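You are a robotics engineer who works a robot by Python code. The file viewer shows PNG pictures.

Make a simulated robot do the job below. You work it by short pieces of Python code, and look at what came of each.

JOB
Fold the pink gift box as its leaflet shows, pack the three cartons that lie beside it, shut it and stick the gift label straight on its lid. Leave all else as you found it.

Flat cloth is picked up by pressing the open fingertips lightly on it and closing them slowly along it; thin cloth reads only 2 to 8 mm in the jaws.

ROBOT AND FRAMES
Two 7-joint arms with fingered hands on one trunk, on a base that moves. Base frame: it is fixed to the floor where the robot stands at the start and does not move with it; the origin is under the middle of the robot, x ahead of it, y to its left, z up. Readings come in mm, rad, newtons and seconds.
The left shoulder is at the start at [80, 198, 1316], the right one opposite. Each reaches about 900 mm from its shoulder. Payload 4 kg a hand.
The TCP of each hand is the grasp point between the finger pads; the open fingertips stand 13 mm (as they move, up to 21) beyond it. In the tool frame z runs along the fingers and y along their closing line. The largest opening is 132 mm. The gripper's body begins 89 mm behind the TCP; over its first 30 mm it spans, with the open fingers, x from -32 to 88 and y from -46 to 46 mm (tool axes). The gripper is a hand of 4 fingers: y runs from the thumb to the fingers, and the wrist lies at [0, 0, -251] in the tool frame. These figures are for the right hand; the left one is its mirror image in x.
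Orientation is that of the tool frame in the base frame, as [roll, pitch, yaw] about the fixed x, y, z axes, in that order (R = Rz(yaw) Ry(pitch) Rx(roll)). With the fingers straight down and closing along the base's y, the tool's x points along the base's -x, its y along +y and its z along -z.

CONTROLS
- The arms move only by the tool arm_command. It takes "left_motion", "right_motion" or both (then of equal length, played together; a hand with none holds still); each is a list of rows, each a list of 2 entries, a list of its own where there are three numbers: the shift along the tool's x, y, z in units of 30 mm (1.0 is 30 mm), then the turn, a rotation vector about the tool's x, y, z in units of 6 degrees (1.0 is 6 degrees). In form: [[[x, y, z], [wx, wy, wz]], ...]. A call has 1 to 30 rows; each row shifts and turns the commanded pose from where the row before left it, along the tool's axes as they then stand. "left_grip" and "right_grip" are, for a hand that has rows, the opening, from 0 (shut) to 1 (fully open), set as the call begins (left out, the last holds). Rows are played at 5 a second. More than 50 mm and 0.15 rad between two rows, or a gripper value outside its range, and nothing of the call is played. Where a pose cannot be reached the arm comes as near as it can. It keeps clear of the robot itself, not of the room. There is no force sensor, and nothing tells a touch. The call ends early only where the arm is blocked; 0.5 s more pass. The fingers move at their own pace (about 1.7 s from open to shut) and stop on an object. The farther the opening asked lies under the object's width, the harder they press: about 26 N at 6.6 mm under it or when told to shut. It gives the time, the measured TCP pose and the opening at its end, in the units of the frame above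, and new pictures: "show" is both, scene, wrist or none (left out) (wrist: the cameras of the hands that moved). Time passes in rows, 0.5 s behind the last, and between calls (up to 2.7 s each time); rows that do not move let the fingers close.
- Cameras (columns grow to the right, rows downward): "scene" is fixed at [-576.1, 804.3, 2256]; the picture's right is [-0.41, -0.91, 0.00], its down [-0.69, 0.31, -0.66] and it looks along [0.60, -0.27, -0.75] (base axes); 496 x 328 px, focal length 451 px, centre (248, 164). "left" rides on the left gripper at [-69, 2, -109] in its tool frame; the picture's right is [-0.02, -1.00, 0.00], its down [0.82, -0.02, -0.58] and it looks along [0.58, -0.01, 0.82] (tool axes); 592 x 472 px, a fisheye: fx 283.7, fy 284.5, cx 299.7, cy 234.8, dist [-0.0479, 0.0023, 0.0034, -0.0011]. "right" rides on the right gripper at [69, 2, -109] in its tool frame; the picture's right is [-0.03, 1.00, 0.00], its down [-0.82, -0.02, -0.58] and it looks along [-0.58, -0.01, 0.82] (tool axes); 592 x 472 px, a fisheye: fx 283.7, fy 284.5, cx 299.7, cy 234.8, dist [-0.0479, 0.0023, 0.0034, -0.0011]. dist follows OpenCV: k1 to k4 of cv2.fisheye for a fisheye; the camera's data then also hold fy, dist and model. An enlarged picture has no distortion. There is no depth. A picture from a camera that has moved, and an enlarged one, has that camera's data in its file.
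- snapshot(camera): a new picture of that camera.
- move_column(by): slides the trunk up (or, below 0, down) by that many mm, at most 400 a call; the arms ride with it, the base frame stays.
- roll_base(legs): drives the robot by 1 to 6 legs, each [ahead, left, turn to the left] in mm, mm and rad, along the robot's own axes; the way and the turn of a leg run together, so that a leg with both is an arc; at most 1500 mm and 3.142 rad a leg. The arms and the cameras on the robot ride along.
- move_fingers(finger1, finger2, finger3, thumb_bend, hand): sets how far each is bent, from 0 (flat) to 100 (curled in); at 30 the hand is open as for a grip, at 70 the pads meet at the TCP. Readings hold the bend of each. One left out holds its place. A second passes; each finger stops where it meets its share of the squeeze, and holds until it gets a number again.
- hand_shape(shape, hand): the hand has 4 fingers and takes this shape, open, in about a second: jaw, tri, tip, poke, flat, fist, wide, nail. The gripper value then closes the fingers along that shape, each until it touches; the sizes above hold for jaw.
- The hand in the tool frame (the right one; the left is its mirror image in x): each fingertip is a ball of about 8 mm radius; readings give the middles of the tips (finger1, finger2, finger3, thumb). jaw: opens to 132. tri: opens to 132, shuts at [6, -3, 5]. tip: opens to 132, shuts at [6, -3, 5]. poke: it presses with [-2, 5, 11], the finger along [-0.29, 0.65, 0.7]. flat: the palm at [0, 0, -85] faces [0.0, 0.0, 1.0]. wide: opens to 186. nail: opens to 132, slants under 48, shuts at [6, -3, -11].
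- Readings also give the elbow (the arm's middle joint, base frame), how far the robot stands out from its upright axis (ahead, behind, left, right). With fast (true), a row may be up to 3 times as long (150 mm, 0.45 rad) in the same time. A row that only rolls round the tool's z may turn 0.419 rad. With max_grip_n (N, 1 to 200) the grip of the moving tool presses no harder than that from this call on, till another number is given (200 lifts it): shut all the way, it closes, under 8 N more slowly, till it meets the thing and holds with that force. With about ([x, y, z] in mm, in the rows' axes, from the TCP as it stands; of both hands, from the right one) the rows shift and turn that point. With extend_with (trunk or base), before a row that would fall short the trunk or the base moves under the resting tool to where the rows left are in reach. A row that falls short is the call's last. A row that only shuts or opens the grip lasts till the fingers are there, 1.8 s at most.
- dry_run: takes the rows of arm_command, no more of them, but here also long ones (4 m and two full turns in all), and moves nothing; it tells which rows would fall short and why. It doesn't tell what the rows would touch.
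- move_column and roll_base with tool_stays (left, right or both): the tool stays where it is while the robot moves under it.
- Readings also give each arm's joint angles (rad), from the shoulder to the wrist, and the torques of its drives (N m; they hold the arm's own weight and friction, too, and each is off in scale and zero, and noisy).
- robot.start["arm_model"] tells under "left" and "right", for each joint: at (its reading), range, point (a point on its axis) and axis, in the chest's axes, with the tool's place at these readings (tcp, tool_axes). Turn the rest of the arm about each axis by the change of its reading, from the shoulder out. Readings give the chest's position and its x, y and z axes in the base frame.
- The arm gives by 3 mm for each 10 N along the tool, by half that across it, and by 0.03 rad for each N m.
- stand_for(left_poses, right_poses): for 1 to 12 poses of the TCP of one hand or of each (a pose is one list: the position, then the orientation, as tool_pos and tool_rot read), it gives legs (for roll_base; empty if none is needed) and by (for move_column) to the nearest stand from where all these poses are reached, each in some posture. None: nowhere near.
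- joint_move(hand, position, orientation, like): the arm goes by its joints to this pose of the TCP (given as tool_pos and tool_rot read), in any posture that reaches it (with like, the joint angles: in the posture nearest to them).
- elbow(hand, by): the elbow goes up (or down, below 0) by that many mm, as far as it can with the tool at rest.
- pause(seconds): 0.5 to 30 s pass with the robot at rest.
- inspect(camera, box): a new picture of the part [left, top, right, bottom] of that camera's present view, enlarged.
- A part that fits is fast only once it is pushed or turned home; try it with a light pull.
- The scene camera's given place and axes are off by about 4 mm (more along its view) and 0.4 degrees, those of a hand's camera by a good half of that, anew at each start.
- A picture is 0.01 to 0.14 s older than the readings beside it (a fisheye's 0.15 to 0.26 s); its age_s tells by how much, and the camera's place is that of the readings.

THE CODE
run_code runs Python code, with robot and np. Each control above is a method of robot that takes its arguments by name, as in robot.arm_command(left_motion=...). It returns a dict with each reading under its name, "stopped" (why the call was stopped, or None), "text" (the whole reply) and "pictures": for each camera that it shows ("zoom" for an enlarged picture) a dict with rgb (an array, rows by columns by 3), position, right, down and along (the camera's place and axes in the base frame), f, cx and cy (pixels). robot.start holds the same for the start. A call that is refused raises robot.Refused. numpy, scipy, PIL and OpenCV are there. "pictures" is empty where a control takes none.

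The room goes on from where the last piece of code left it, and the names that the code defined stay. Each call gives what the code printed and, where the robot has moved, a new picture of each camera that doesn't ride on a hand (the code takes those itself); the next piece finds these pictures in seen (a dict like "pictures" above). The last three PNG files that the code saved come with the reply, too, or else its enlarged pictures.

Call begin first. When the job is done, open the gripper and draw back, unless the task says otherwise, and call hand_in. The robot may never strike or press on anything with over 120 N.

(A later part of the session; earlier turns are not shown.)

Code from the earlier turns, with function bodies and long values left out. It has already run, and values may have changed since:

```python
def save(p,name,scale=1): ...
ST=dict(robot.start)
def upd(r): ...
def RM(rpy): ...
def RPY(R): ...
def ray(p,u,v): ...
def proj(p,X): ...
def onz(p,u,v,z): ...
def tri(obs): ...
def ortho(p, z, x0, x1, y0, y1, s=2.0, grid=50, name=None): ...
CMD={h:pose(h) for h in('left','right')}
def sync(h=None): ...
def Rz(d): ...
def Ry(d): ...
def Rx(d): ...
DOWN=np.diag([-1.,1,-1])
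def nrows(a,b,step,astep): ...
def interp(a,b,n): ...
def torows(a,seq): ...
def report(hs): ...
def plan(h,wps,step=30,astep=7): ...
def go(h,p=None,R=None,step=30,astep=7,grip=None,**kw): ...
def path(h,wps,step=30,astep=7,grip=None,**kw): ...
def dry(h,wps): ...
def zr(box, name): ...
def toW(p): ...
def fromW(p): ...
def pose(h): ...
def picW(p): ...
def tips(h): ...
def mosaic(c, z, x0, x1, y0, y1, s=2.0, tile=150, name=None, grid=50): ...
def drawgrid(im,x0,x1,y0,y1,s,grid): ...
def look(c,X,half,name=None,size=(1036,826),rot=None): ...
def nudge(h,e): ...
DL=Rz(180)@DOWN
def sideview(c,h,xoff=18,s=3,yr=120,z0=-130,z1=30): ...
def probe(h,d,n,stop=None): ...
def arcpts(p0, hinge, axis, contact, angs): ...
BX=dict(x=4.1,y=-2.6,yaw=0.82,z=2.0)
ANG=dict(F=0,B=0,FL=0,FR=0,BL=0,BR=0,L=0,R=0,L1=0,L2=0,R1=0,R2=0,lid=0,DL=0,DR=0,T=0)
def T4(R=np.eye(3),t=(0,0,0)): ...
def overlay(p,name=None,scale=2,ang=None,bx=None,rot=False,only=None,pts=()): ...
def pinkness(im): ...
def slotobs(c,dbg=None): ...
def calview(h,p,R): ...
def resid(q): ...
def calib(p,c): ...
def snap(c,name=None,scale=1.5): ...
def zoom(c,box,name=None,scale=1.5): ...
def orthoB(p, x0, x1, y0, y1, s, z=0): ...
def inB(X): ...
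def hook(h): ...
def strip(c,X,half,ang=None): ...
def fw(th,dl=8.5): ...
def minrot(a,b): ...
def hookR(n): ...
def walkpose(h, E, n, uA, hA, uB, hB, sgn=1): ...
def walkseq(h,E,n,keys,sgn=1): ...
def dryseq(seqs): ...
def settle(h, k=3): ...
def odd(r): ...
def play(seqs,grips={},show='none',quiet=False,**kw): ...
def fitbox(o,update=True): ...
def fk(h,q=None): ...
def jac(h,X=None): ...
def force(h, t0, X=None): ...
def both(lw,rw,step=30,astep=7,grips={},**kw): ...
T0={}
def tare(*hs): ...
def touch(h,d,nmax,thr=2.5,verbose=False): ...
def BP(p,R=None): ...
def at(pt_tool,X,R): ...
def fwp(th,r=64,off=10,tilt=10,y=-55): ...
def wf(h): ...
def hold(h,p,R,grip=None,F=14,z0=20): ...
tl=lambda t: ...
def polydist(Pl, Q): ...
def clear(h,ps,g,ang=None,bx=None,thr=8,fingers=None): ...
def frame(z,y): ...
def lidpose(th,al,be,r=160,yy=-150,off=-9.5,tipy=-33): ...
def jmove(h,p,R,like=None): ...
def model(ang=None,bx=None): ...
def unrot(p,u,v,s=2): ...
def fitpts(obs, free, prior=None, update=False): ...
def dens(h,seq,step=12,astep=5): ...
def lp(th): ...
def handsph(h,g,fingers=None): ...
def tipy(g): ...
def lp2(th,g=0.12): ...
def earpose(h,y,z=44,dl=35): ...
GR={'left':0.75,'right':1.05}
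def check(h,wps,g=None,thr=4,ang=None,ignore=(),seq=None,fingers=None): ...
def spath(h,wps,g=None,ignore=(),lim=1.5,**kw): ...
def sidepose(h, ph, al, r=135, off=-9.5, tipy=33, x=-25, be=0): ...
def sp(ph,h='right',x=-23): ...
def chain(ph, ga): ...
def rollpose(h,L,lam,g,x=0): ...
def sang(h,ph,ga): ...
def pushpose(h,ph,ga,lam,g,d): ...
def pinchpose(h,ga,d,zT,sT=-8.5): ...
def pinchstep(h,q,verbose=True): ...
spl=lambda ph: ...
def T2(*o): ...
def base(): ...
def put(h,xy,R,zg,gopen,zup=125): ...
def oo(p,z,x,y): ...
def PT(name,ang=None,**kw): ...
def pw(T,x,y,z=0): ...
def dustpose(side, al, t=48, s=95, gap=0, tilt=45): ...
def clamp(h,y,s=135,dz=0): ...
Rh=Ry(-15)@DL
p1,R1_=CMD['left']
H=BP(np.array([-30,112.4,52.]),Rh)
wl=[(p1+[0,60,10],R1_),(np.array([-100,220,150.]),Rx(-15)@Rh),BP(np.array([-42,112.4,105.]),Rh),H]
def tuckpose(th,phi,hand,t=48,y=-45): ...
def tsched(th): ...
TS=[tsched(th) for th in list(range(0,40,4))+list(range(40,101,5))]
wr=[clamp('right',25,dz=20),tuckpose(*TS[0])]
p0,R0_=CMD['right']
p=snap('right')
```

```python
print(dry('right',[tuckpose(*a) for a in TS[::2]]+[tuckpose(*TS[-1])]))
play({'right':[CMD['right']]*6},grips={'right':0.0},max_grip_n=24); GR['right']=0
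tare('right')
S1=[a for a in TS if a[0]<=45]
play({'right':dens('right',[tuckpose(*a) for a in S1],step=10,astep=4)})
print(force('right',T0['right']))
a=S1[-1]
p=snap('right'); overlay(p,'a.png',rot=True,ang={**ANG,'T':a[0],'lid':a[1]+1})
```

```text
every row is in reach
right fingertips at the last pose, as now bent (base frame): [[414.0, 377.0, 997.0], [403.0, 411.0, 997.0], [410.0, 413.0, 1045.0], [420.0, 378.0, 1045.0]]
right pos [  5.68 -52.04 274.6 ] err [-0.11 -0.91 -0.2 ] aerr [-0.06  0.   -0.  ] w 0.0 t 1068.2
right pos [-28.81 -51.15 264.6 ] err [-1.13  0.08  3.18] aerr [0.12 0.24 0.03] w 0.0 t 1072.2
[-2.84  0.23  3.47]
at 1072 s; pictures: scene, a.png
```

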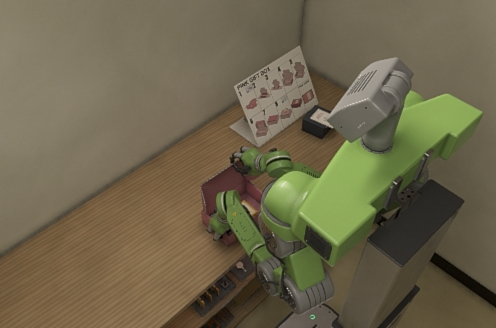

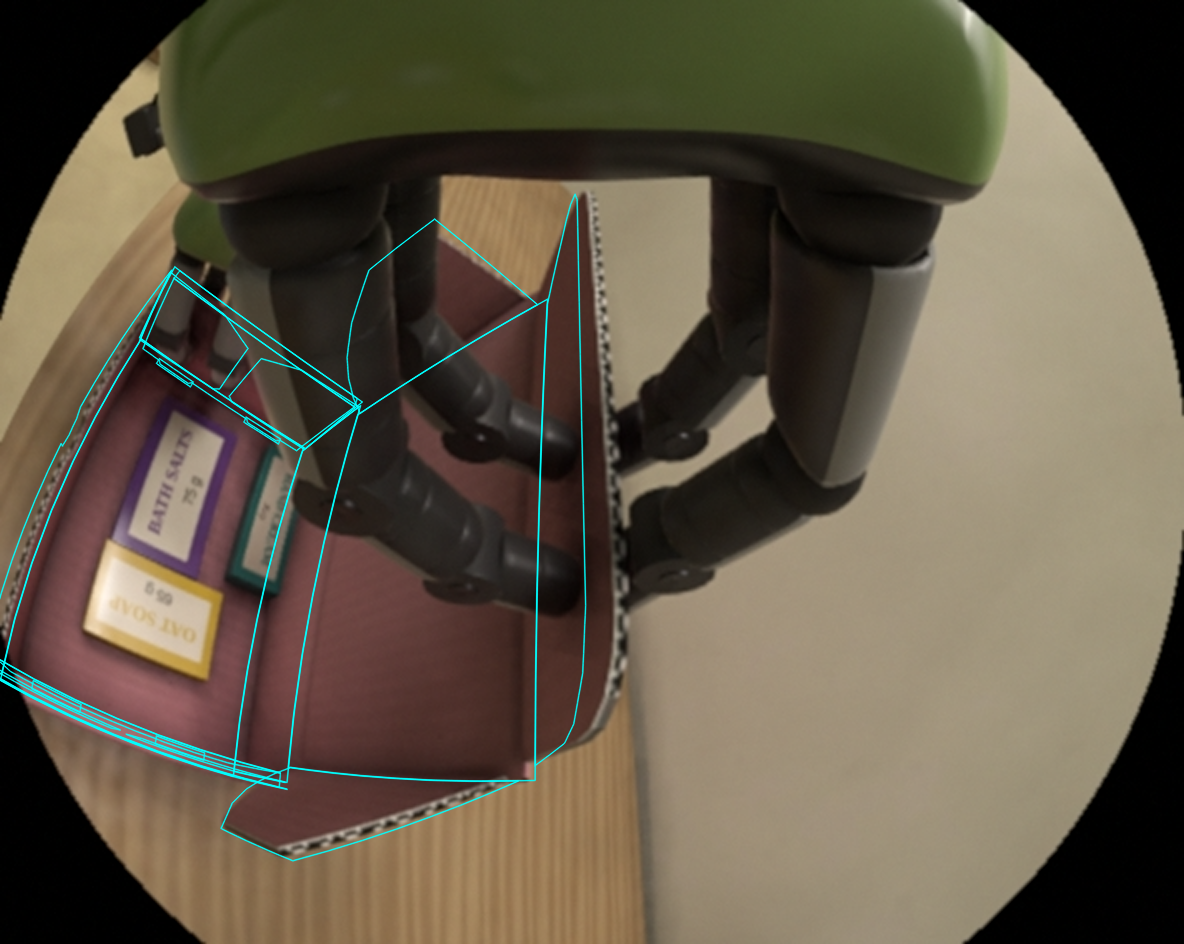

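```python
S2=[a for a in TS if a[0]>45]
play({'right':dens('right',[tuckpose(*a) for a in S2],step=10,astep=4)})
print(force('right',T0['right']))
a=S2[-1]
p=snap('right'); PI=p; overlay(p,'a.png',rot=True,ang={**ANG,'T':a[0],'lid':a[1]+1})
p=snap('left'); overlay(p,'b.png',rot=True,ang={**ANG,'T':a[0],'lid':a[1]+1})
```

```text
right pos [-28.8  -51.78 225.6 ] err [-0.15 -0.56  3.92] aerr [-0.   -0.14 -0.02] w 0.0 t 1074.6
[26.    0.02  0.45]
at 1075 s; pictures: scene, a.png, b.png
```

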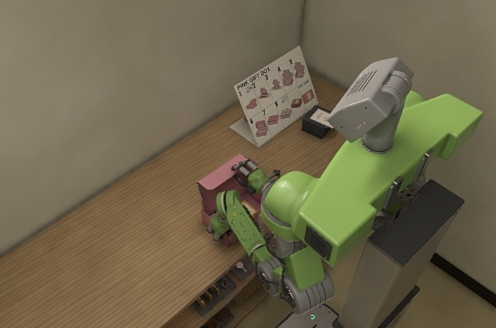

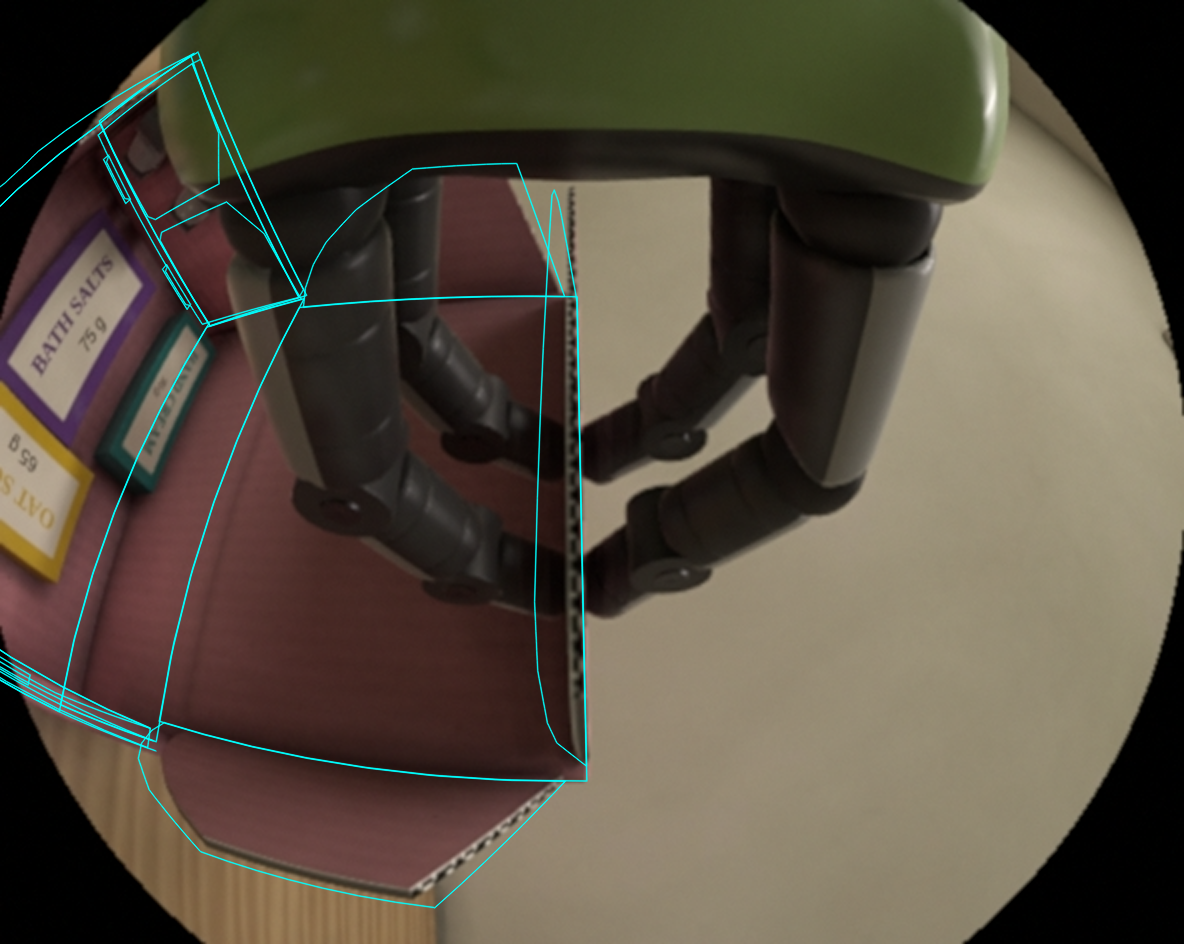

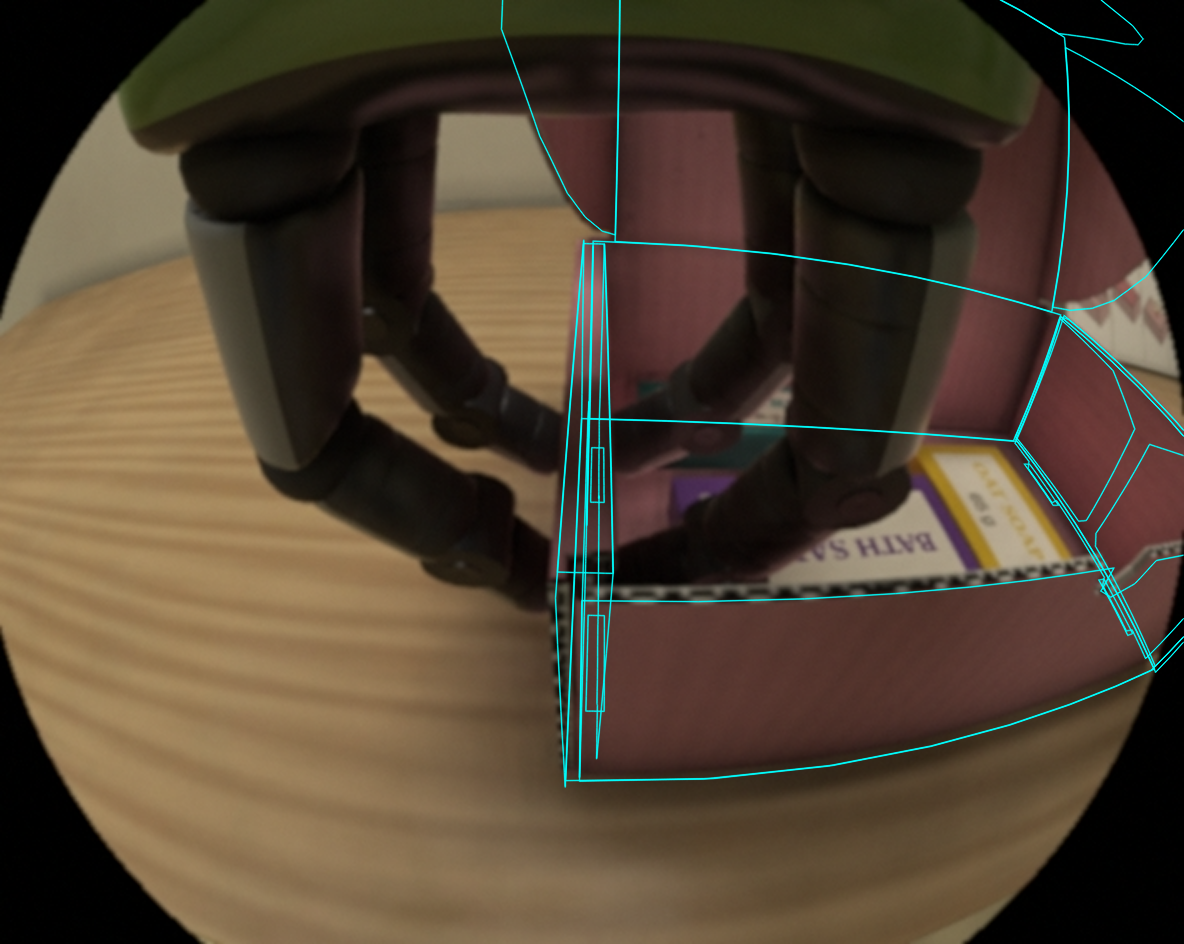

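```python
S3=[(95,-7,82),(85,-3,78),(75,0,73),(65,3,67),(56,4,60)]
play({'right':dens('right',[tuckpose(*a) for a in S3],step=10,astep=4)})
play({'right':[CMD['right']]*5},grips={'right':0.45}); GR['right']=0.45
a=(55,2)
p=snap('right'); PI=p; overlay(p,'a.png',rot=True,ang={**ANG,'T':a[0],'lid':a[1]+1})
p0,R0_=CMD['right']
go('right',p0-70*R0_[:,2],R0_,step=15)
p=snap('right'); PJ=p; overlay(p,'b.png',rot=True,ang={**ANG,'T':a[0],'lid':a[1]+1})
```

```text
right pos [-55.58 -50.66 250.5 ] err [0.81 0.31 1.3 ] aerr [-0.   -0.08  0.03] w 0.0 t 1076.8
right pos [-55.62 -50.13 250.7 ] err [0.77 0.85 1.5 ] aerr [-0.   -0.08 -0.02] w 59.6 t 1079.9
right pos [-115.39  -50.68  285.3 ] err [ 1.62 -0.23  1.1 ] aerr [ 0.11 -0.08 -0.02] w 59.6 t 1081.4
at 1081 s; pictures: scene, a.png, b.png
```

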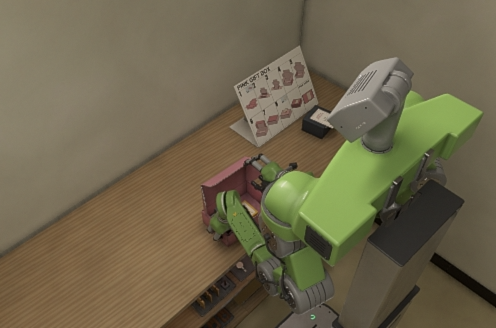

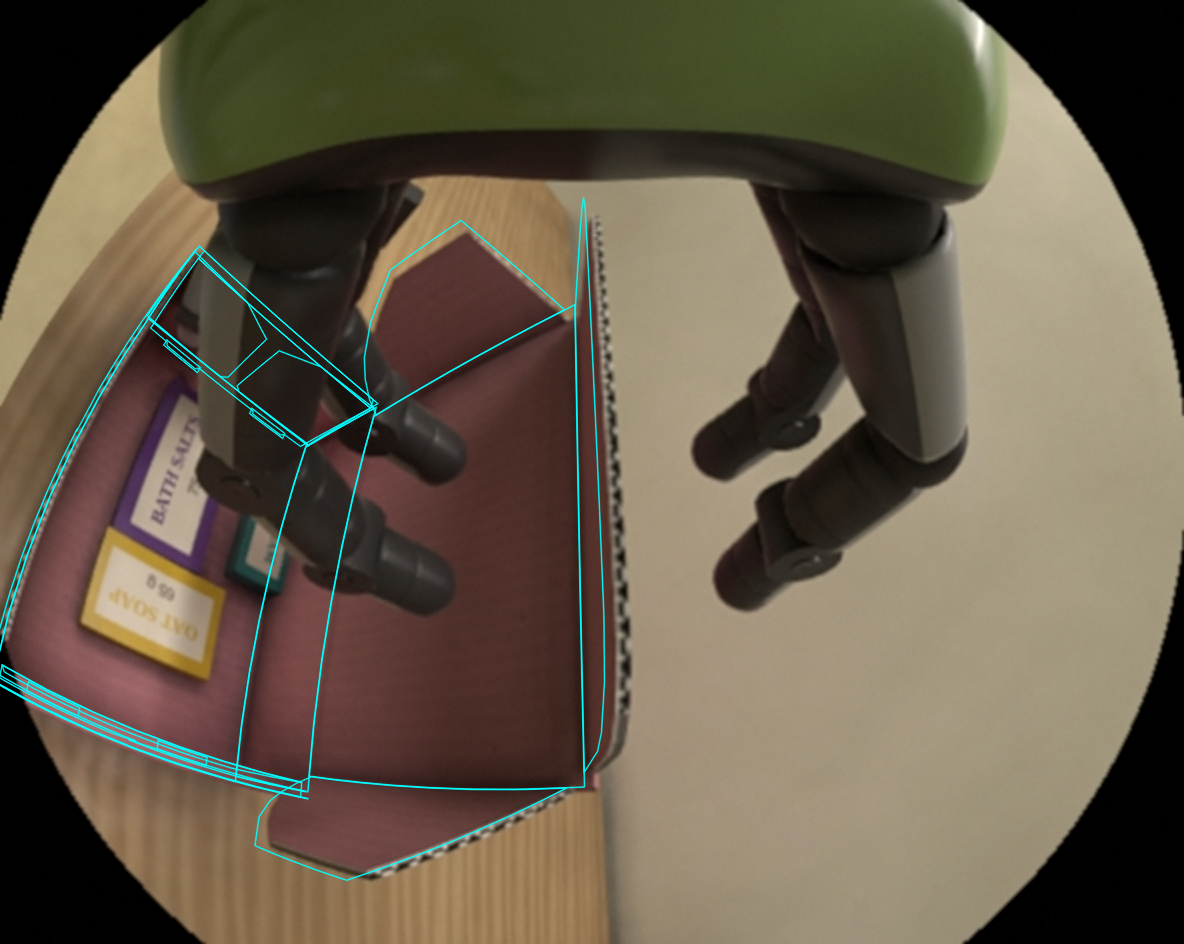

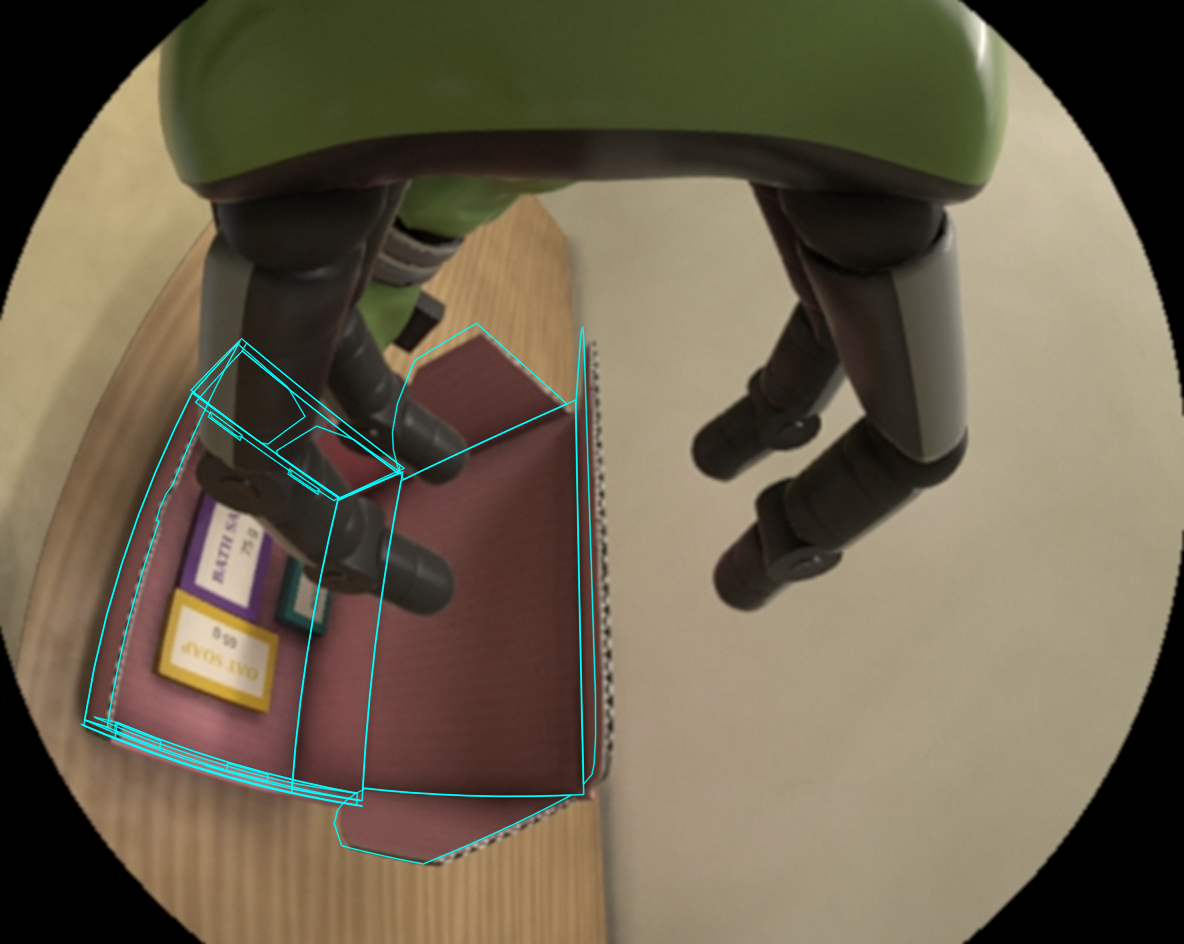

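```python
ANG.update(T=56,lid=0.5)
def vblock(side,phi,al=99,s=108,t=38,yA=80,tau=38,gapA=0,out=0,ret=False):
    T=PT('lid',lid=phi+(90-ANG['B'])); es,ey,en=T[:3,0],T[:3,1],T[:3,2]; O=T[:3,3]
    def BB(al):
        a=np.radians(al); return O+es*s+ey*side*(105+t*np.cos(a)+10*np.sin(a))+en*(t*np.sin(a)-10*np.cos(a))
    B=BB(99); A=O+es*s+ey*side*yA+en*(-10)
    u=(B-A); W=np.linalg.norm(u); u/=W
    w=np.cross(es,u); 
    if w@en<0: w=-w
    ta=np.radians(tau); z=-es*np.cos(ta)+w*np.sin(ta); xin=w*np.cos(ta)+es*np.sin(ta)
    x=xin*(1 if side>0 else -1)   # camera on the outer side
    R=np.column_stack([x,np.cross(z,x),z])
    P=(A+B)/2-18*xin-5*z+ey*side*(out+ (BB(al)-B)@ey*side)-en*gapA
    if ret: return (W/2-8)/66
    return (P,R)
gV=vblock(1,0,ret=True); print('g',gV)
for side,h in ((-1,'right'),(1,'left')):
    for phi in (0,20,40,55,60):
        P=vblock(side,phi); print(h,phi,np.round(P[0]),np.round(P[1][:,2],2),clear(h,P,gV,ang={**ANG,'lid':phi+1,'DL':99,'DR':99},thr=12))
    P=vblock(side,0,out=35,gapA=4); print(h,'pre',clear(h,P,gV,thr=12))
```

```text
g 0.3105096063582308
right 0 [  -7. -116.  178.] [-0.31  0.53 -0.79] {'lid': (0.5, 'f3.tip'), 'DR': (0.5, 'f2.tip')}
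right 20 [ -41. -115.  170.] [-0.02  0.53 -0.85] {'lid': (0.5, 'f3.tip'), 'DR': (0.5, 'f2.tip')}
right 40 [ -71. -115.  151.] [ 0.27  0.53 -0.8 ] {'lid': (0.5, 'f3.tip'), 'DR': (0.5, 'f2.tip')}
right 55 [ -87. -115.  130.] [ 0.47  0.53 -0.71] {'lid': (0.5, 'f3.tip'), 'DR': (0.5, 'f2.tip')}
right 60 [ -92. -115.  123.] [ 0.53  0.53 -0.66] {'R': (11.7, 'f2.tip'), 'R1': (10.9, 'f2.tip'), 'R2': (10.9, 'f2.tip'), 'lid': (0.5, 'f3.tip'), 'DR': (0.5, 'f2.tip')}
right pre {'lid': (7.1, 'f3.tip'), 'DR': (7.1, 'f3.tip')}
left 0 [ -5. 103. 178.] [-0.32 -0.53 -0.79] {'lid': (0.5, 'f3.tip'), 'DL': (0.5, 'f2.tip')}
left 20 [-39. 103. 170.] [-0.03 -0.53 -0.85] {'lid': (0.5, 'f3.tip'), 'DL': (0.5, 'f2.tip')}
left 40 [-69. 103. 151.] [ 0.26 -0.53 -0.8 ] {'lid': (0.5, 'f3.tip'), 'DL': (0.5, 'f2.tip')}
left 55 [-85. 104. 130.] [ 0.46 -0.53 -0.71] {'lid': (0.5, 'f3.tip'), 'DL': (0.5, 'f2.tip')}
left 60 [-90. 104. 123.] [ 0.52 -0.53 -0.66] {'L': (11.7, 'f2.tip'), 'L1': (10.9, 'f2.tip'), 'L2': (10.9, 'f2.tip'), 'lid': (0.5, 'f3.tip'), 'DL': (0.5, 'f2.tip')}
left pre {'lid': (7.1, 'f3.tip'), 'DL': (7.1, 'f3.tip')}
at 1081 s; pictures: none, as the robot has not moved
```

```python
p0,R0_=CMD['left']
play({'left':[(p0+[0,0,3],R0_)]*5},grips={'left':gV}); GR['left']=gV
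go('left',*BP(np.array([-46,112.4,112.]),Rh),step=15)
wl=[(np.array([-110,240,170.]),Rx(-10)@Rz(-50)@Ry(-10)@DL),vblock(1,0,out=110,gapA=4),vblock(1,0,out=40,gapA=4)]
print(check('left',wl,thr=10)); print(dry('left',wl+[vblock(1,p) for p in (0,20,40,58)]))
p1,R1_=CMD['right']
wr=[(np.array([-120,-240,250.]),Ry(-30)@Rz(100)@DOWN),vblock(-1,0,out=110,gapA=4),vblock(-1,0,out=40,gapA=4)]
print(check('right',wr,thr=10)); print(dry('right',wr+[vblock(-1,p) for p in (0,20,40,58)]))
for P in wr[1:]: print('wrist',P[0]-251*P[1][:,2],'cam',P[0]+P[1]@np.array([88,0,-109]))
```

```text
left pos [-104.3   107.69   52.5 ] err [0.17 1.1  0.97] aerr [ 0.06 -0.06 -0.08] w 40.7 t 1082.7
left pos [-121.55  107.09  113.9 ] err [-0.44  0.09 -0.1 ] aerr [-0.09 -0.01  0.08] w 41.0 t 1084.1
{}
left hand would fall short: row 10, 11 (row 10: joint 7 at its end (1 is at the shoulder); short by 9.0 mm and 0.087 rad; another posture of the arm reaches the last pose; with extend_with the robot looks for a place from which the rows are in reach)
left fingertips at the last pose, as now bent (base frame): [[300.0, 548.0, 903.0], [282.0, 516.0, 902.0], [315.0, 496.0, 943.0], [333.0, 528.0, 944.0]]
{}
right hand would fall short: row 9, 10 (row 9: joint 7 at its end (1 is at the shoulder); short by 7.0 mm and 0.052 rad; another posture of the arm reaches the last pose; with extend_with the robot looks for a place from which the rows are in reach)
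right fingertips at the last pose, as now bent (base frame): [[375.0, 287.0, 896.0], [342.0, 302.0, 894.0], [364.0, 349.0, 949.0], [397.0, 333.0, 950.0]]
wrist [  73.1  -359.59  375.84] cam [  64.06 -343.93  209.76]
wrist [  73.71 -289.59  375.84] cam [  64.67 -273.94  209.76]
at 1084 s; pictures: scene
```

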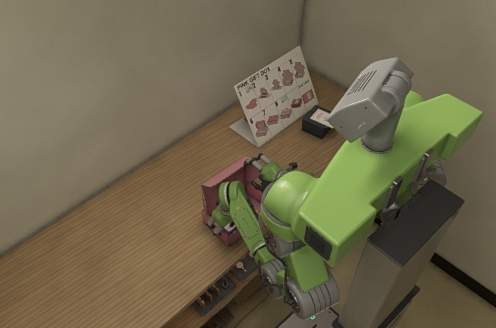

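```python
for yA in (88,95):
  for tau in (22,30,38,50):
    k=dict(yA=yA,tau=tau); g=vblock(1,0,ret=True,**k)
    a=dry('left',[wl[0],vblock(1,0,out=110,gapA=4,**k)]+[vblock(1,p,**k) for p in (0,20,40,50,58)])
    b=dry('right',[wr[0],vblock(-1,0,out=110,gapA=4,**k)]+[vblock(-1,p,**k) for p in (0,20,40,50,58)])
    print(yA,tau,round(g,2),a[:110].replace('\n',' '),'|',b[:110].replace('\n',' '),clear('left',vblock(1,58,**k),g,ang={**ANG,'lid':59,'DL':99,'DR':99},thr=10))
```

```text
88 22 0.28 left hand would fall short: row 9, 10, 11 (row 9: joint 7 at its end (1 is at the shoulder); short by 5.0 mm a | right hand would fall short: row 7, 8, 9 (row 7: joint 7 at its end (1 is at the shoulder); short by 4.0 mm an {'lid': (0.6, 'f3.tip'), 'DL': (0.6, 'f2.tip')}
88 30 0.28 left hand would fall short: row 9, 10, 11 (row 9: joint 7 at its end (1 is at the shoulder); short by 9.0 mm a | right hand would fall short: row 7, 8, 9 (row 7: joint 7 at its end (1 is at the shoulder); short by 5.0 mm an {'lid': (0.6, 'f3.tip'), 'DL': (0.6, 'f2.tip')}
88 38 0.28 left hand would fall short: row 9, 10, 11 (row 9: joint 7 at its end (1 is at the shoulder); short by 7.0 mm a | right hand would fall short: row 8, 9, 10 (row 8: joint 7 at its end (1 is at the shoulder); short by 7.0 mm a {'lid': (0.6, 'f3.tip'), 'DL': (0.6, 'f2.tip')}
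88 50 0.28 left hand would fall short: row 6, 9, 10, 11 (row 6: the arm is stretched; short by 4.0 mm and 0.035 rad; anot | right hand would fall short: row 8, 9, 10 (row 8: joint 7 at its end (1 is at the shoulder); short by 7.0 mm a {'lid': (0.6, 'f3.tip'), 'DL': (0.6, 'f2.tip')}
95 22 0.27 left hand would fall short: row 9, 10, 11 (row 9: joint 7 at its end (1 is at the shoulder); short by 4.0 mm a | right hand would fall short: row 8, 9 (row 8: joint 7 at its end (1 is at the shoulder); short by 19.0 mm and  {'lid': (0.6, 'f3.tip'), 'DL': (0.7, 'f2.tip')}
95 30 0.27 left hand would fall short: row 9, 10, 11 (row 9: joint 7 at its end (1 is at the shoulder); short by 8.0 mm a | right hand would fall short: row 7, 8, 9 (row 7: joint 7 at its end (1 is at the shoulder); short by 5.0 mm an {'lid': (0.6, 'f3.tip'), 'DL': (0.7, 'f2.tip')}
95 38 0.27 left hand would fall short: row 9, 10, 11 (row 9: joint 7 at its end (1 is at the shoulder); short by 9.0 mm a | right hand would fall short: row 8, 9, 10 (row 8: joint 7 at its end (1 is at the shoulder); short by 8.0 mm a {'lid': (0.6, 'f3.tip'), 'DL': (0.7, 'f2.tip')}
95 50 0.27 left hand would fall short: row 9, 10, 11 (row 9: joint 7 at its end (1 is at the shoulder); short by 9.0 mm a | right hand would fall short: row 8, 9, 10 (row 8: joint 7 at its end (1 is at the shoulder); short by 10.0 mm  {'lid': (0.6, 'f3.tip'), 'DL': (0.7, 'f2.tip')}
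at 1084 s; pictures: scene
```

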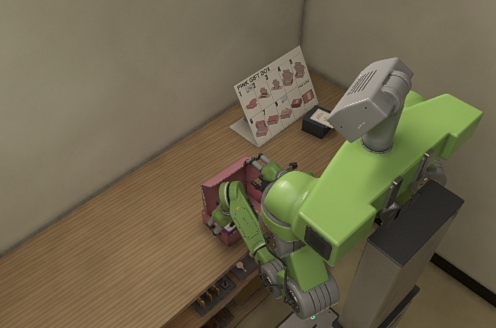

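```python
_vb=vblock
def vb(side,phi,**k):
    P,R=_vb(side,phi,**k); return (P,R@np.diag([-1,-1,1.]))
for tau in (38,45):
  k=dict(tau=tau)
  for side,h in ((-1,'right'),(1,'left')):
    for phi in (0,30,58):
        print(tau,h,phi,clear(h,vb(side,phi,**k),gV,ang={**ANG,'lid':phi+1,'DL':99,'DR':99},thr=25))
  wl=[(np.array([-110,240,170.]),Rx(-20)@Rz(20)@Ry(-5)@DL),vb(1,0,out=110,gapA=4,**k),vb(1,0,out=40,gapA=4,**k)]
  print(check('left',wl,thr=10)); print(dry('left',wl+[vb(1,p,**k) for p in (0,20,40,58)])[:300])
  wr=[(np.array([-120,-240,250.]),Ry(-25)@Rz(60)@DOWN),(np.array([-90,-260,210.]),Rx(25)@Rz(-10)@DOWN),vb(-1,0,out=110,gapA=4,**k),vb(-1,0,out=40,gapA=4,**k)]
  print(check('right',wr,thr=10)); print(dry('right',wr+[vb(-1,p,**k) for p in (0,20,40,58)])[:300])
```

```text
38 right 0 {'lid': (0.5, 'f1.tip'), 'DR': (0.5, 'th.tip')}
38 right 30 {'lid': (0.5, 'f1.tip'), 'DR': (0.5, 'th.tip')}
38 right 58 {'FR': (18.5, 'th.tip'), 'R': (15.7, 'th.tip'), 'R1': (14.8, 'th.tip'), 'R2': (14.8, 'th.tip'), 'lid': (0.5, 'f1.tip'), 'DR': (0.5, 'th.tip')}
38 left 0 {'lid': (0.5, 'f1.tip'), 'DL': (0.5, 'th.tip')}
38 left 30 {'lid': (0.5, 'f1.tip'), 'DL': (0.5, 'th.tip')}
38 left 58 {'FL': (18.5, 'th.tip'), 'L': (15.7, 'th.tip'), 'L1': (14.8, 'th.tip'), 'L2': (14.8, 'th.tip'), 'lid': (0.5, 'f1.tip'), 'DL': (0.5, 'th.tip')}
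{}
every row is in reach
left fingertips at the last pose, as now bent (base frame): [[315.0, 497.0, 943.0], [333.0, 528.0, 944.0], [301.0, 547.0, 902.0], [281.0, 516.0, 902.0]]
{}
every row is in reach
right fingertips at the last pose, as now bent (base frame): [[364.0, 349.0, 949.0], [397.0, 334.0, 950.0], [375.0, 287.0, 896.0], [341.0, 303.0, 894.0]]
45 right 0 {'lid': (0.5, 'f1.tip'), 'DR': (0.5, 'th.tip')}
45 right 30 {'lid': (0.5, 'f1.tip'), 'DR': (0.5, 'th.tip')}
45 right 58 {'FR': (18.5, 'th.tip'), 'R': (15.6, 'th.tip'), 'R1': (14.8, 'th.tip'), 'R2': (14.8, 'th.tip'), 'lid': (0.5, 'f1.tip'), 'DR': (0.5, 'th.tip')}
45 left 0 {'lid': (0.5, 'f1.tip'), 'DL': (0.5, 'th.tip')}
45 left 30 {'lid': (0.5, 'f1.tip'), 'DL': (0.5, 'th.tip')}
45 left 58 {'FL': (18.5, 'th.tip'), 'L': (15.6, 'th.tip'), 'L1': (14.8, 'th.tip'), 'L2': (14.8, 'th.tip'), 'lid': (0.5, 'f1.tip'), 'DL': (0.5, 'th.tip')}
{}
left hand would fall short: row 5 (row 5: the arm is stretched; short by 4.0 mm and 0.035 rad; another posture of the arm reaches the last pose; with extend_with the robot looks for a place from which the rows are in reach)
left fingertips at the last pose, as now bent (base frame): [[314.0, 496.0, 
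{}
every row is in reach
right fingertips at the last pose, as now bent (base frame): [[364.0, 349.0, 949.0], [398.0, 336.0, 948.0], [376.0, 290.0, 893.0], [341.0, 303.0, 895.0]]
at 1084 s; pictures: scene
```

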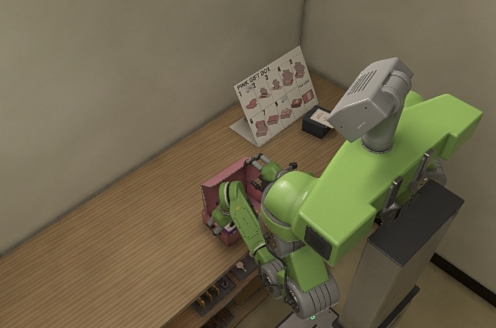

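```python
wl=[(np.array([-110,240,170.]),Rx(-20)@Rz(20)@Ry(-5)@DL),vb(1,0,out=110,gapA=6),vb(1,0,out=55,gapA=6)]
wr=[(np.array([-120,-240,250.]),Ry(-25)@Rz(60)@DOWN),(np.array([-90,-260,210.]),Rx(25)@Rz(-10)@DOWN),vb(-1,0,out=110,gapA=6),vb(-1,0,out=55,gapA=6)]
path('left',wl,max_grip_n=200); settle('left')
path('right',wr,grip=gV,max_grip_n=200); GR['right']=gV; settle('right')
PL_=snap('left'); overlay(PL_,'a.png',rot=True)
PR_=snap('right'); overlay(PR_,'b.png',rot=True)
```

```text
left pos [  1.83 158.21 180.1 ] err [0.67 0.34 2.05] aerr [ 0.07  0.09 -0.01] w 40.9 t 1087.6
NOTE: stopped in row 8 (right hand): the arm was blocked (arm near the robot's body); the commanded pose is now the measured one stopped in row 8 (right hand): the arm was blocked (arm near the robot's body); the commanded pose is now the measured one ['stopped', 'text', 'stopped in row 8 (right hand)', 'pictures']
right pos [-118.26 -221.97  254.6 ] err [-116.55  -51.18   76.55] aerr [-29.01 -62.51 119.19] w 39.8 t 1092.8
Traceback (most recent call last):
  File "code147", line 5, in <module>
    path('right',wr,grip=gV,max_grip_n=200); GR['right']=gV; settle('right')
    ~~~~^^^^^^^^^^^^^^^^^^^^^^^^^^^^^^^^^^^
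  File "code4", line 53, in path
    return play({h:plan(h,wps,step,astep)},{h:grip},**kw)
  File "code34", line 20, in play
    raise RuntimeError('motion ended early')
RuntimeError: motion ended early
at 1093 s; pictures: scene
```

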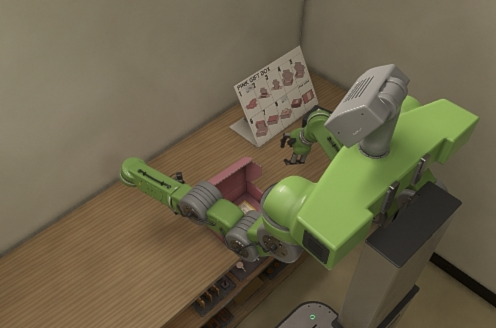

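```python
sync(); report(['left','right'])
for k in ['right_joint angles','left_joint angles','chest position','trunk travel left (down, up)']: print(k,ST[k])
print('elbows',toW(np.array(ST['right_elbow'])),toW(np.array(ST['left_elbow'])))
print([j['range'] for j in ST['arm_model']['right']['joints']] if 'joints' in ST['arm_model']['right'] else ST['arm_model']['right'])
print(np.round(pose('right')[1],2))
z=zoom('scene',[200,60,440,240],'a.png')
```

```text
left pos [  0.38 158.25 180.  ] err [0. 0. 0.] aerr [0. 0. 0.] w 40.9 t 1092.8
right pos [-118.26 -221.97  254.6 ] err [0. 0. 0.] aerr [0. 0. 0.] w 39.8 t 1092.8
right_joint angles [0.056, -0.962, 1.41, 1.662, 0.667, -1.977, -2.059]
left_joint angles [0.176, 0.703, 0.677, 0.047, 1.395, -2.374, 0.206]
chest position [-118.7, 270.6, 1381.9]
trunk travel left (down, up) [-792.0, 48.0]
elbows [-523.07 -207.85  348.1 ] [-213.91  233.26  456.5 ]
{'at': [0.4592, -0.34592, 1.44758, 0.95452, 1.86506, 2.84122, -0.16528], 'range': [[-1.8675, 1.8675], [-1.15192, 2.16421], [-0.45379, 1.65806], [0.03491, 2.56563], [-2.86234, 2.86234], [-2.86234, 2.86234], [-3.00197, 3.00197]], 'point': [[77.7, -197.3, 100.4], [77.8, -197.3, 0.3], [27.0, -172.1, -157.8], [176.0, -245.7, -201.3], [268.5, -291.4, -187.5], [432.8, -372.7, -90.4], [433.0, -372.7, -160.4]], 'axis': [[0.0016, -0.0002, -1.0], [-0.4432, -0.8964, -0.0006], [-0.4432, -0.8964, -0.0006], [-0.4432, -0.8964, -0.0006], [0.7921, -0.3919, 0.468], [0.8553, -0.1424, -0.4981], [0.0023, -0.0001, -1.0]], 'slides': [False, False, False, False, False, False, False], 'tcp': [433.4, -372.8, -341.7], 'tool_axes': [[-1.0, -0.0001, -0.0023], [-0.0001, 1.0, -0.0001], [0.0023, -0.0001, -1.0]]}
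[[-0.41 -0.78  0.47]
 [-0.89  0.46 -0.01]
 [-0.21 -0.42 -0.88]]
at 1093 s; pictures: a.png
```

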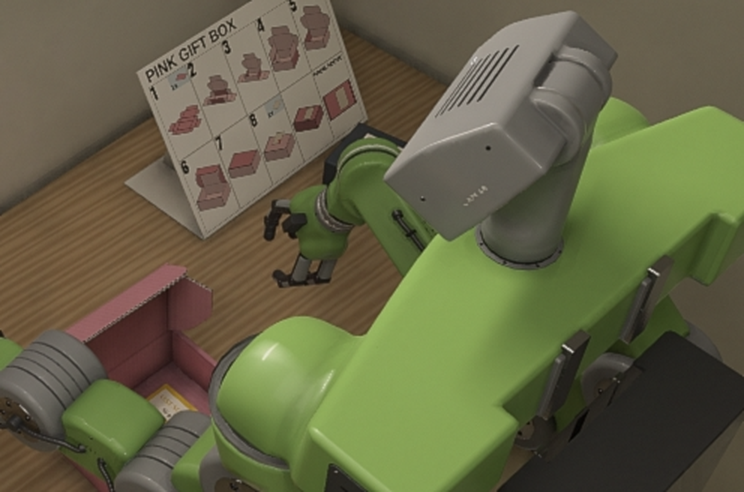

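```python
wr=[(np.array([-70,-270,225.]),Ry(-10)@Rx(15)@Rz(50)@DOWN),(np.array([-40,-270,200.]),Rx(28)@Rz(-10)@DOWN),vb(-1,0,out=110,gapA=6),vb(-1,0,out=55,gapA=6)]
print(check('right',wr,thr=10),dry('right',wr)[:200])
path('right',wr,step=20,astep=6); GR['right']=gV; settle('right')
PL_=snap('left'); overlay(PL_,'a.png',rot=True)
PR_=snap('right'); overlay(PR_,'b.png',rot=True)
```

```text
{} every row is in reach
right fingertips at the last pose, as now bent (base frame): [[475.0, 319.0, 985.0], [496.0, 300.0, 963.0], [457.0, 258.0, 963.0], [436.0, 279.0, 985.0]]
NOTE: stopped in row 2 (right hand): the arm was blocked (arm near the robot's body); the commanded pose is now the measured one stopped in row 2 (right hand): the arm was blocked (arm near the robot's body); the commanded pose is now the measured one ['stopped', 'text', 'stopped in row 2 (right hand)', 'pictures']
right pos [-116.72 -224.44  251.6 ] err [-115.02  -53.65   73.55] aerr [-28.21 -62.42 118.69] w 39.8 t 1094.0
Traceback (most recent call last):
  File "code149", line 4, in <module>
    path('right',wr,step=20,astep=6); GR['right']=gV; settle('right')
    ~~~~^^^^^^^^^^^^^^^^^^^^^^^^^^^^
  File "code4", line 53, in path
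    return play({h:plan(h,wps,step,astep)},{h:grip},**kw)
  File "code34", line 20, in play
    raise RuntimeError('motion ended early')
RuntimeError: motion ended early
at 1094 s; pictures: scene
```

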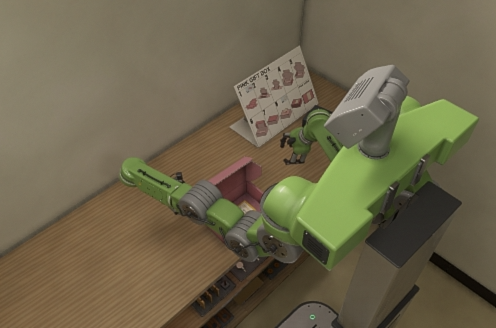

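```python
sync()
print(ST['right_joint angles'],ST['right_joint torques'],toW(np.array(ST['right_elbow'])))
p0,R0_=CMD['right']
wr=[(p0+[50,-15,-15],R0_)]
print(check('right',wr,thr=20),dry('right',wr)[:200])
try:
    path('right',wr,step=8)
except RuntimeError as e: print(e); sync()
print(ST['right_joint angles'],ST['right_joint torques'],toW(np.array(ST['right_elbow'])))
```

```text
[0.065, -0.888, 1.351, 1.686, 0.716, -2.049, -2.019] [-0.1, 1.6, 9.13, 5.29, -0.07, 0.33, -0.05] [-509.43 -208.44  341.9 ]
{} every row is in reach
right fingertips at the last pose, as now bent (base frame): [[401.0, 192.0, 1018.0], [406.0, 227.0, 1026.0], [457.0, 215.0, 1049.0], [451.0, 179.0, 1040.0]]
right pos [ -65.59 -239.85  236.3 ] err [ 1.13 -0.4  -0.3 ] aerr [ 0.12  0.13 -0.02] w 39.8 t 1095.8
[0.106, -0.689, 1.318, 1.464, 0.693, -1.972, -2.096] [-0.51, 2.44, 9.47, 6.0, -0.2, 0.35, -0.05] [-466.31 -211.92  337.9 ]
at 1096 s; pictures: scene
```

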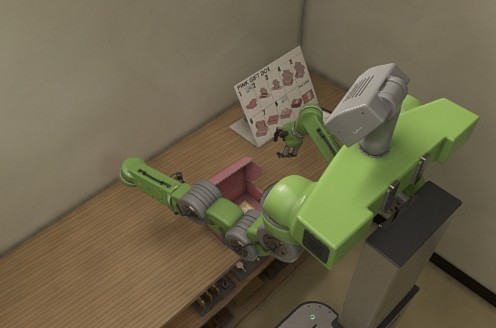

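```python
wr=[(np.array([-30,-275,215.]),Ry(-12)@Rx(12)@Rz(50)@DOWN),(np.array([-20,-270,195.]),Rx(28)@Rz(-10)@DOWN),vb(-1,0,out=110,gapA=6),vb(-1,0,out=55,gapA=6)]
print(check('right',wr,thr=10),dry('right',wr)[:200])
path('right',wr,step=20,astep=6); GR['right']=gV; settle('right')
print(ST['right_joint angles'],toW(np.array(ST['right_elbow'])))
PL_=snap('left'); overlay(PL_,'a.png',rot=True)
PR_=snap('right'); overlay(PR_,'b.png',rot=True)
```

```text
{} every row is in reach
right fingertips at the last pose, as now bent (base frame): [[474.0, 320.0, 986.0], [495.0, 301.0, 964.0], [456.0, 259.0, 964.0], [435.0, 280.0, 986.0]]
right pos [  -1.65 -170.42  180.2 ] err [0.06 0.38 2.15] aerr [ 0.04 -0.21  0.04] w 39.8 t 1103.0
[0.175, 0.621, 0.799, 0.019, 1.4, -2.36, 0.23] [-220.83 -257.38  453.6 ]
at 1105 s; pictures: scene, a.png, b.png
```

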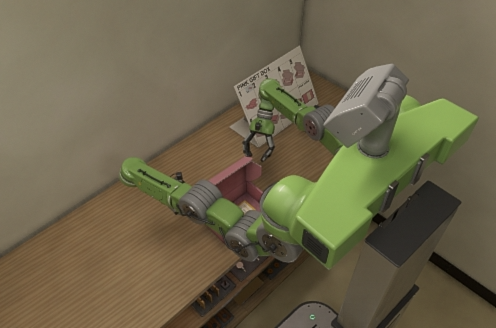

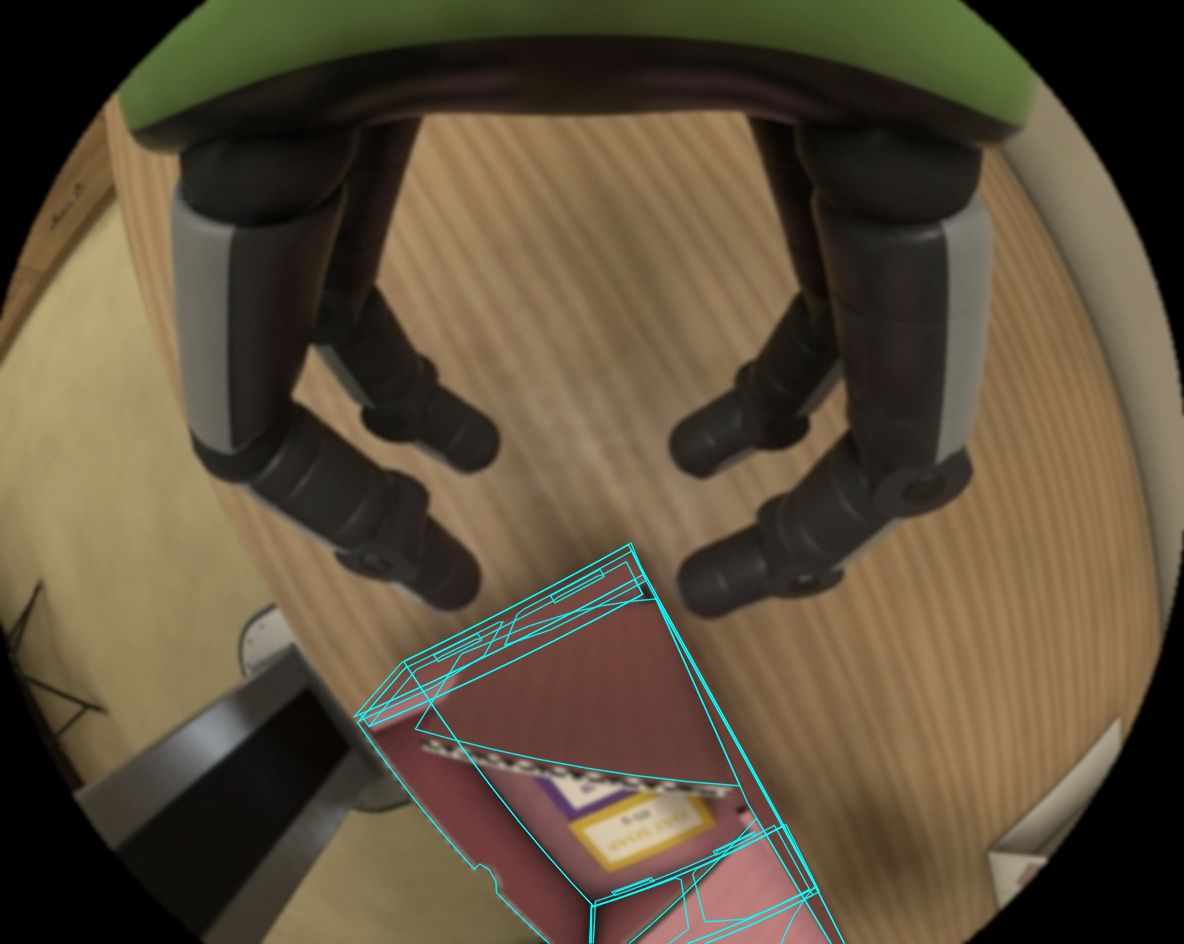

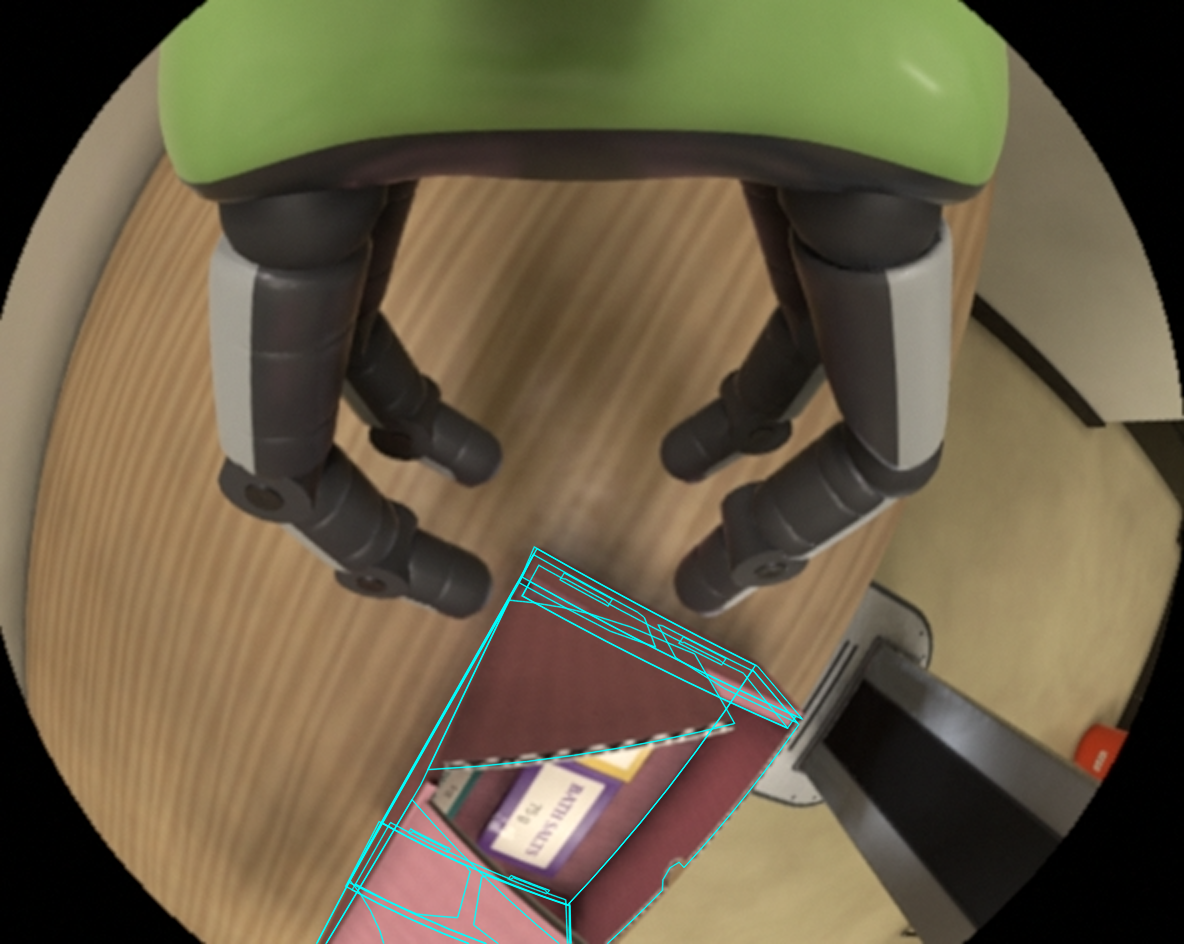

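```python
obs=[(PL_,unrot(PL_,424,748),'DL',(66,-115)),(PL_,unrot(PL_,735,801),'DL',(0,-139)),(PR_,unrot(PR_,733,731),'DR',(66,115)),(PR_,unrot(PR_,438,770),'DR',(0,139)),
     (PL_,unrot(PL_,592,905),'floor',(-74.3,-107.5)),(PR_,unrot(PR_,568,903),'floor',(-74.3,107.5))]
print(fitpts(obs,['y','lid','DL','DR']))
BX['y']=-6.3
outs=list(np.linspace(55,0,14))[1:]
L=[vb(1,0,out=o,gapA=min(6,1+o/4)) for o in outs]; Rr=[vb(-1,0,out=o,gapA=min(6,1+o/4)) for o in outs]
tare('left','right')
play({'left':L,'right':Rr})
print(force('left',T0['left']),force('right',T0['right']))
a={**ANG,'DL':99,'DR':99}
PL_=snap('left'); overlay(PL_,'a.png',rot=True,ang=a)
PR_=snap('right'); overlay(PR_,'b.png',rot=True,ang=a)
```

```text
{'y': -6.6, 'lid': 1.0, 'DL': 65.8, 'DR': 64.4} res [1.4 1.8 1.2 0.5 3.6 5.6]
{'y': -6.6, 'lid': 1.0, 'DL': 65.8, 'DR': 64.4}
left pos [ -4.26 103.03 178.  ] err [ 0.07  0.61 -0.05] aerr [ 0.05  0.16 -0.1 ] w 40.6 t 1108.4
right pos [  -6.39 -118.04  178.7 ] err [-0.16 -1.79  0.65] aerr [-0.   -0.14  0.11] w 42.4 t 1108.4
[-0.32  2.61 -0.24] [ 0.68 -3.42 -0.71]
at 1108 s; pictures: scene, a.png, b.png
```

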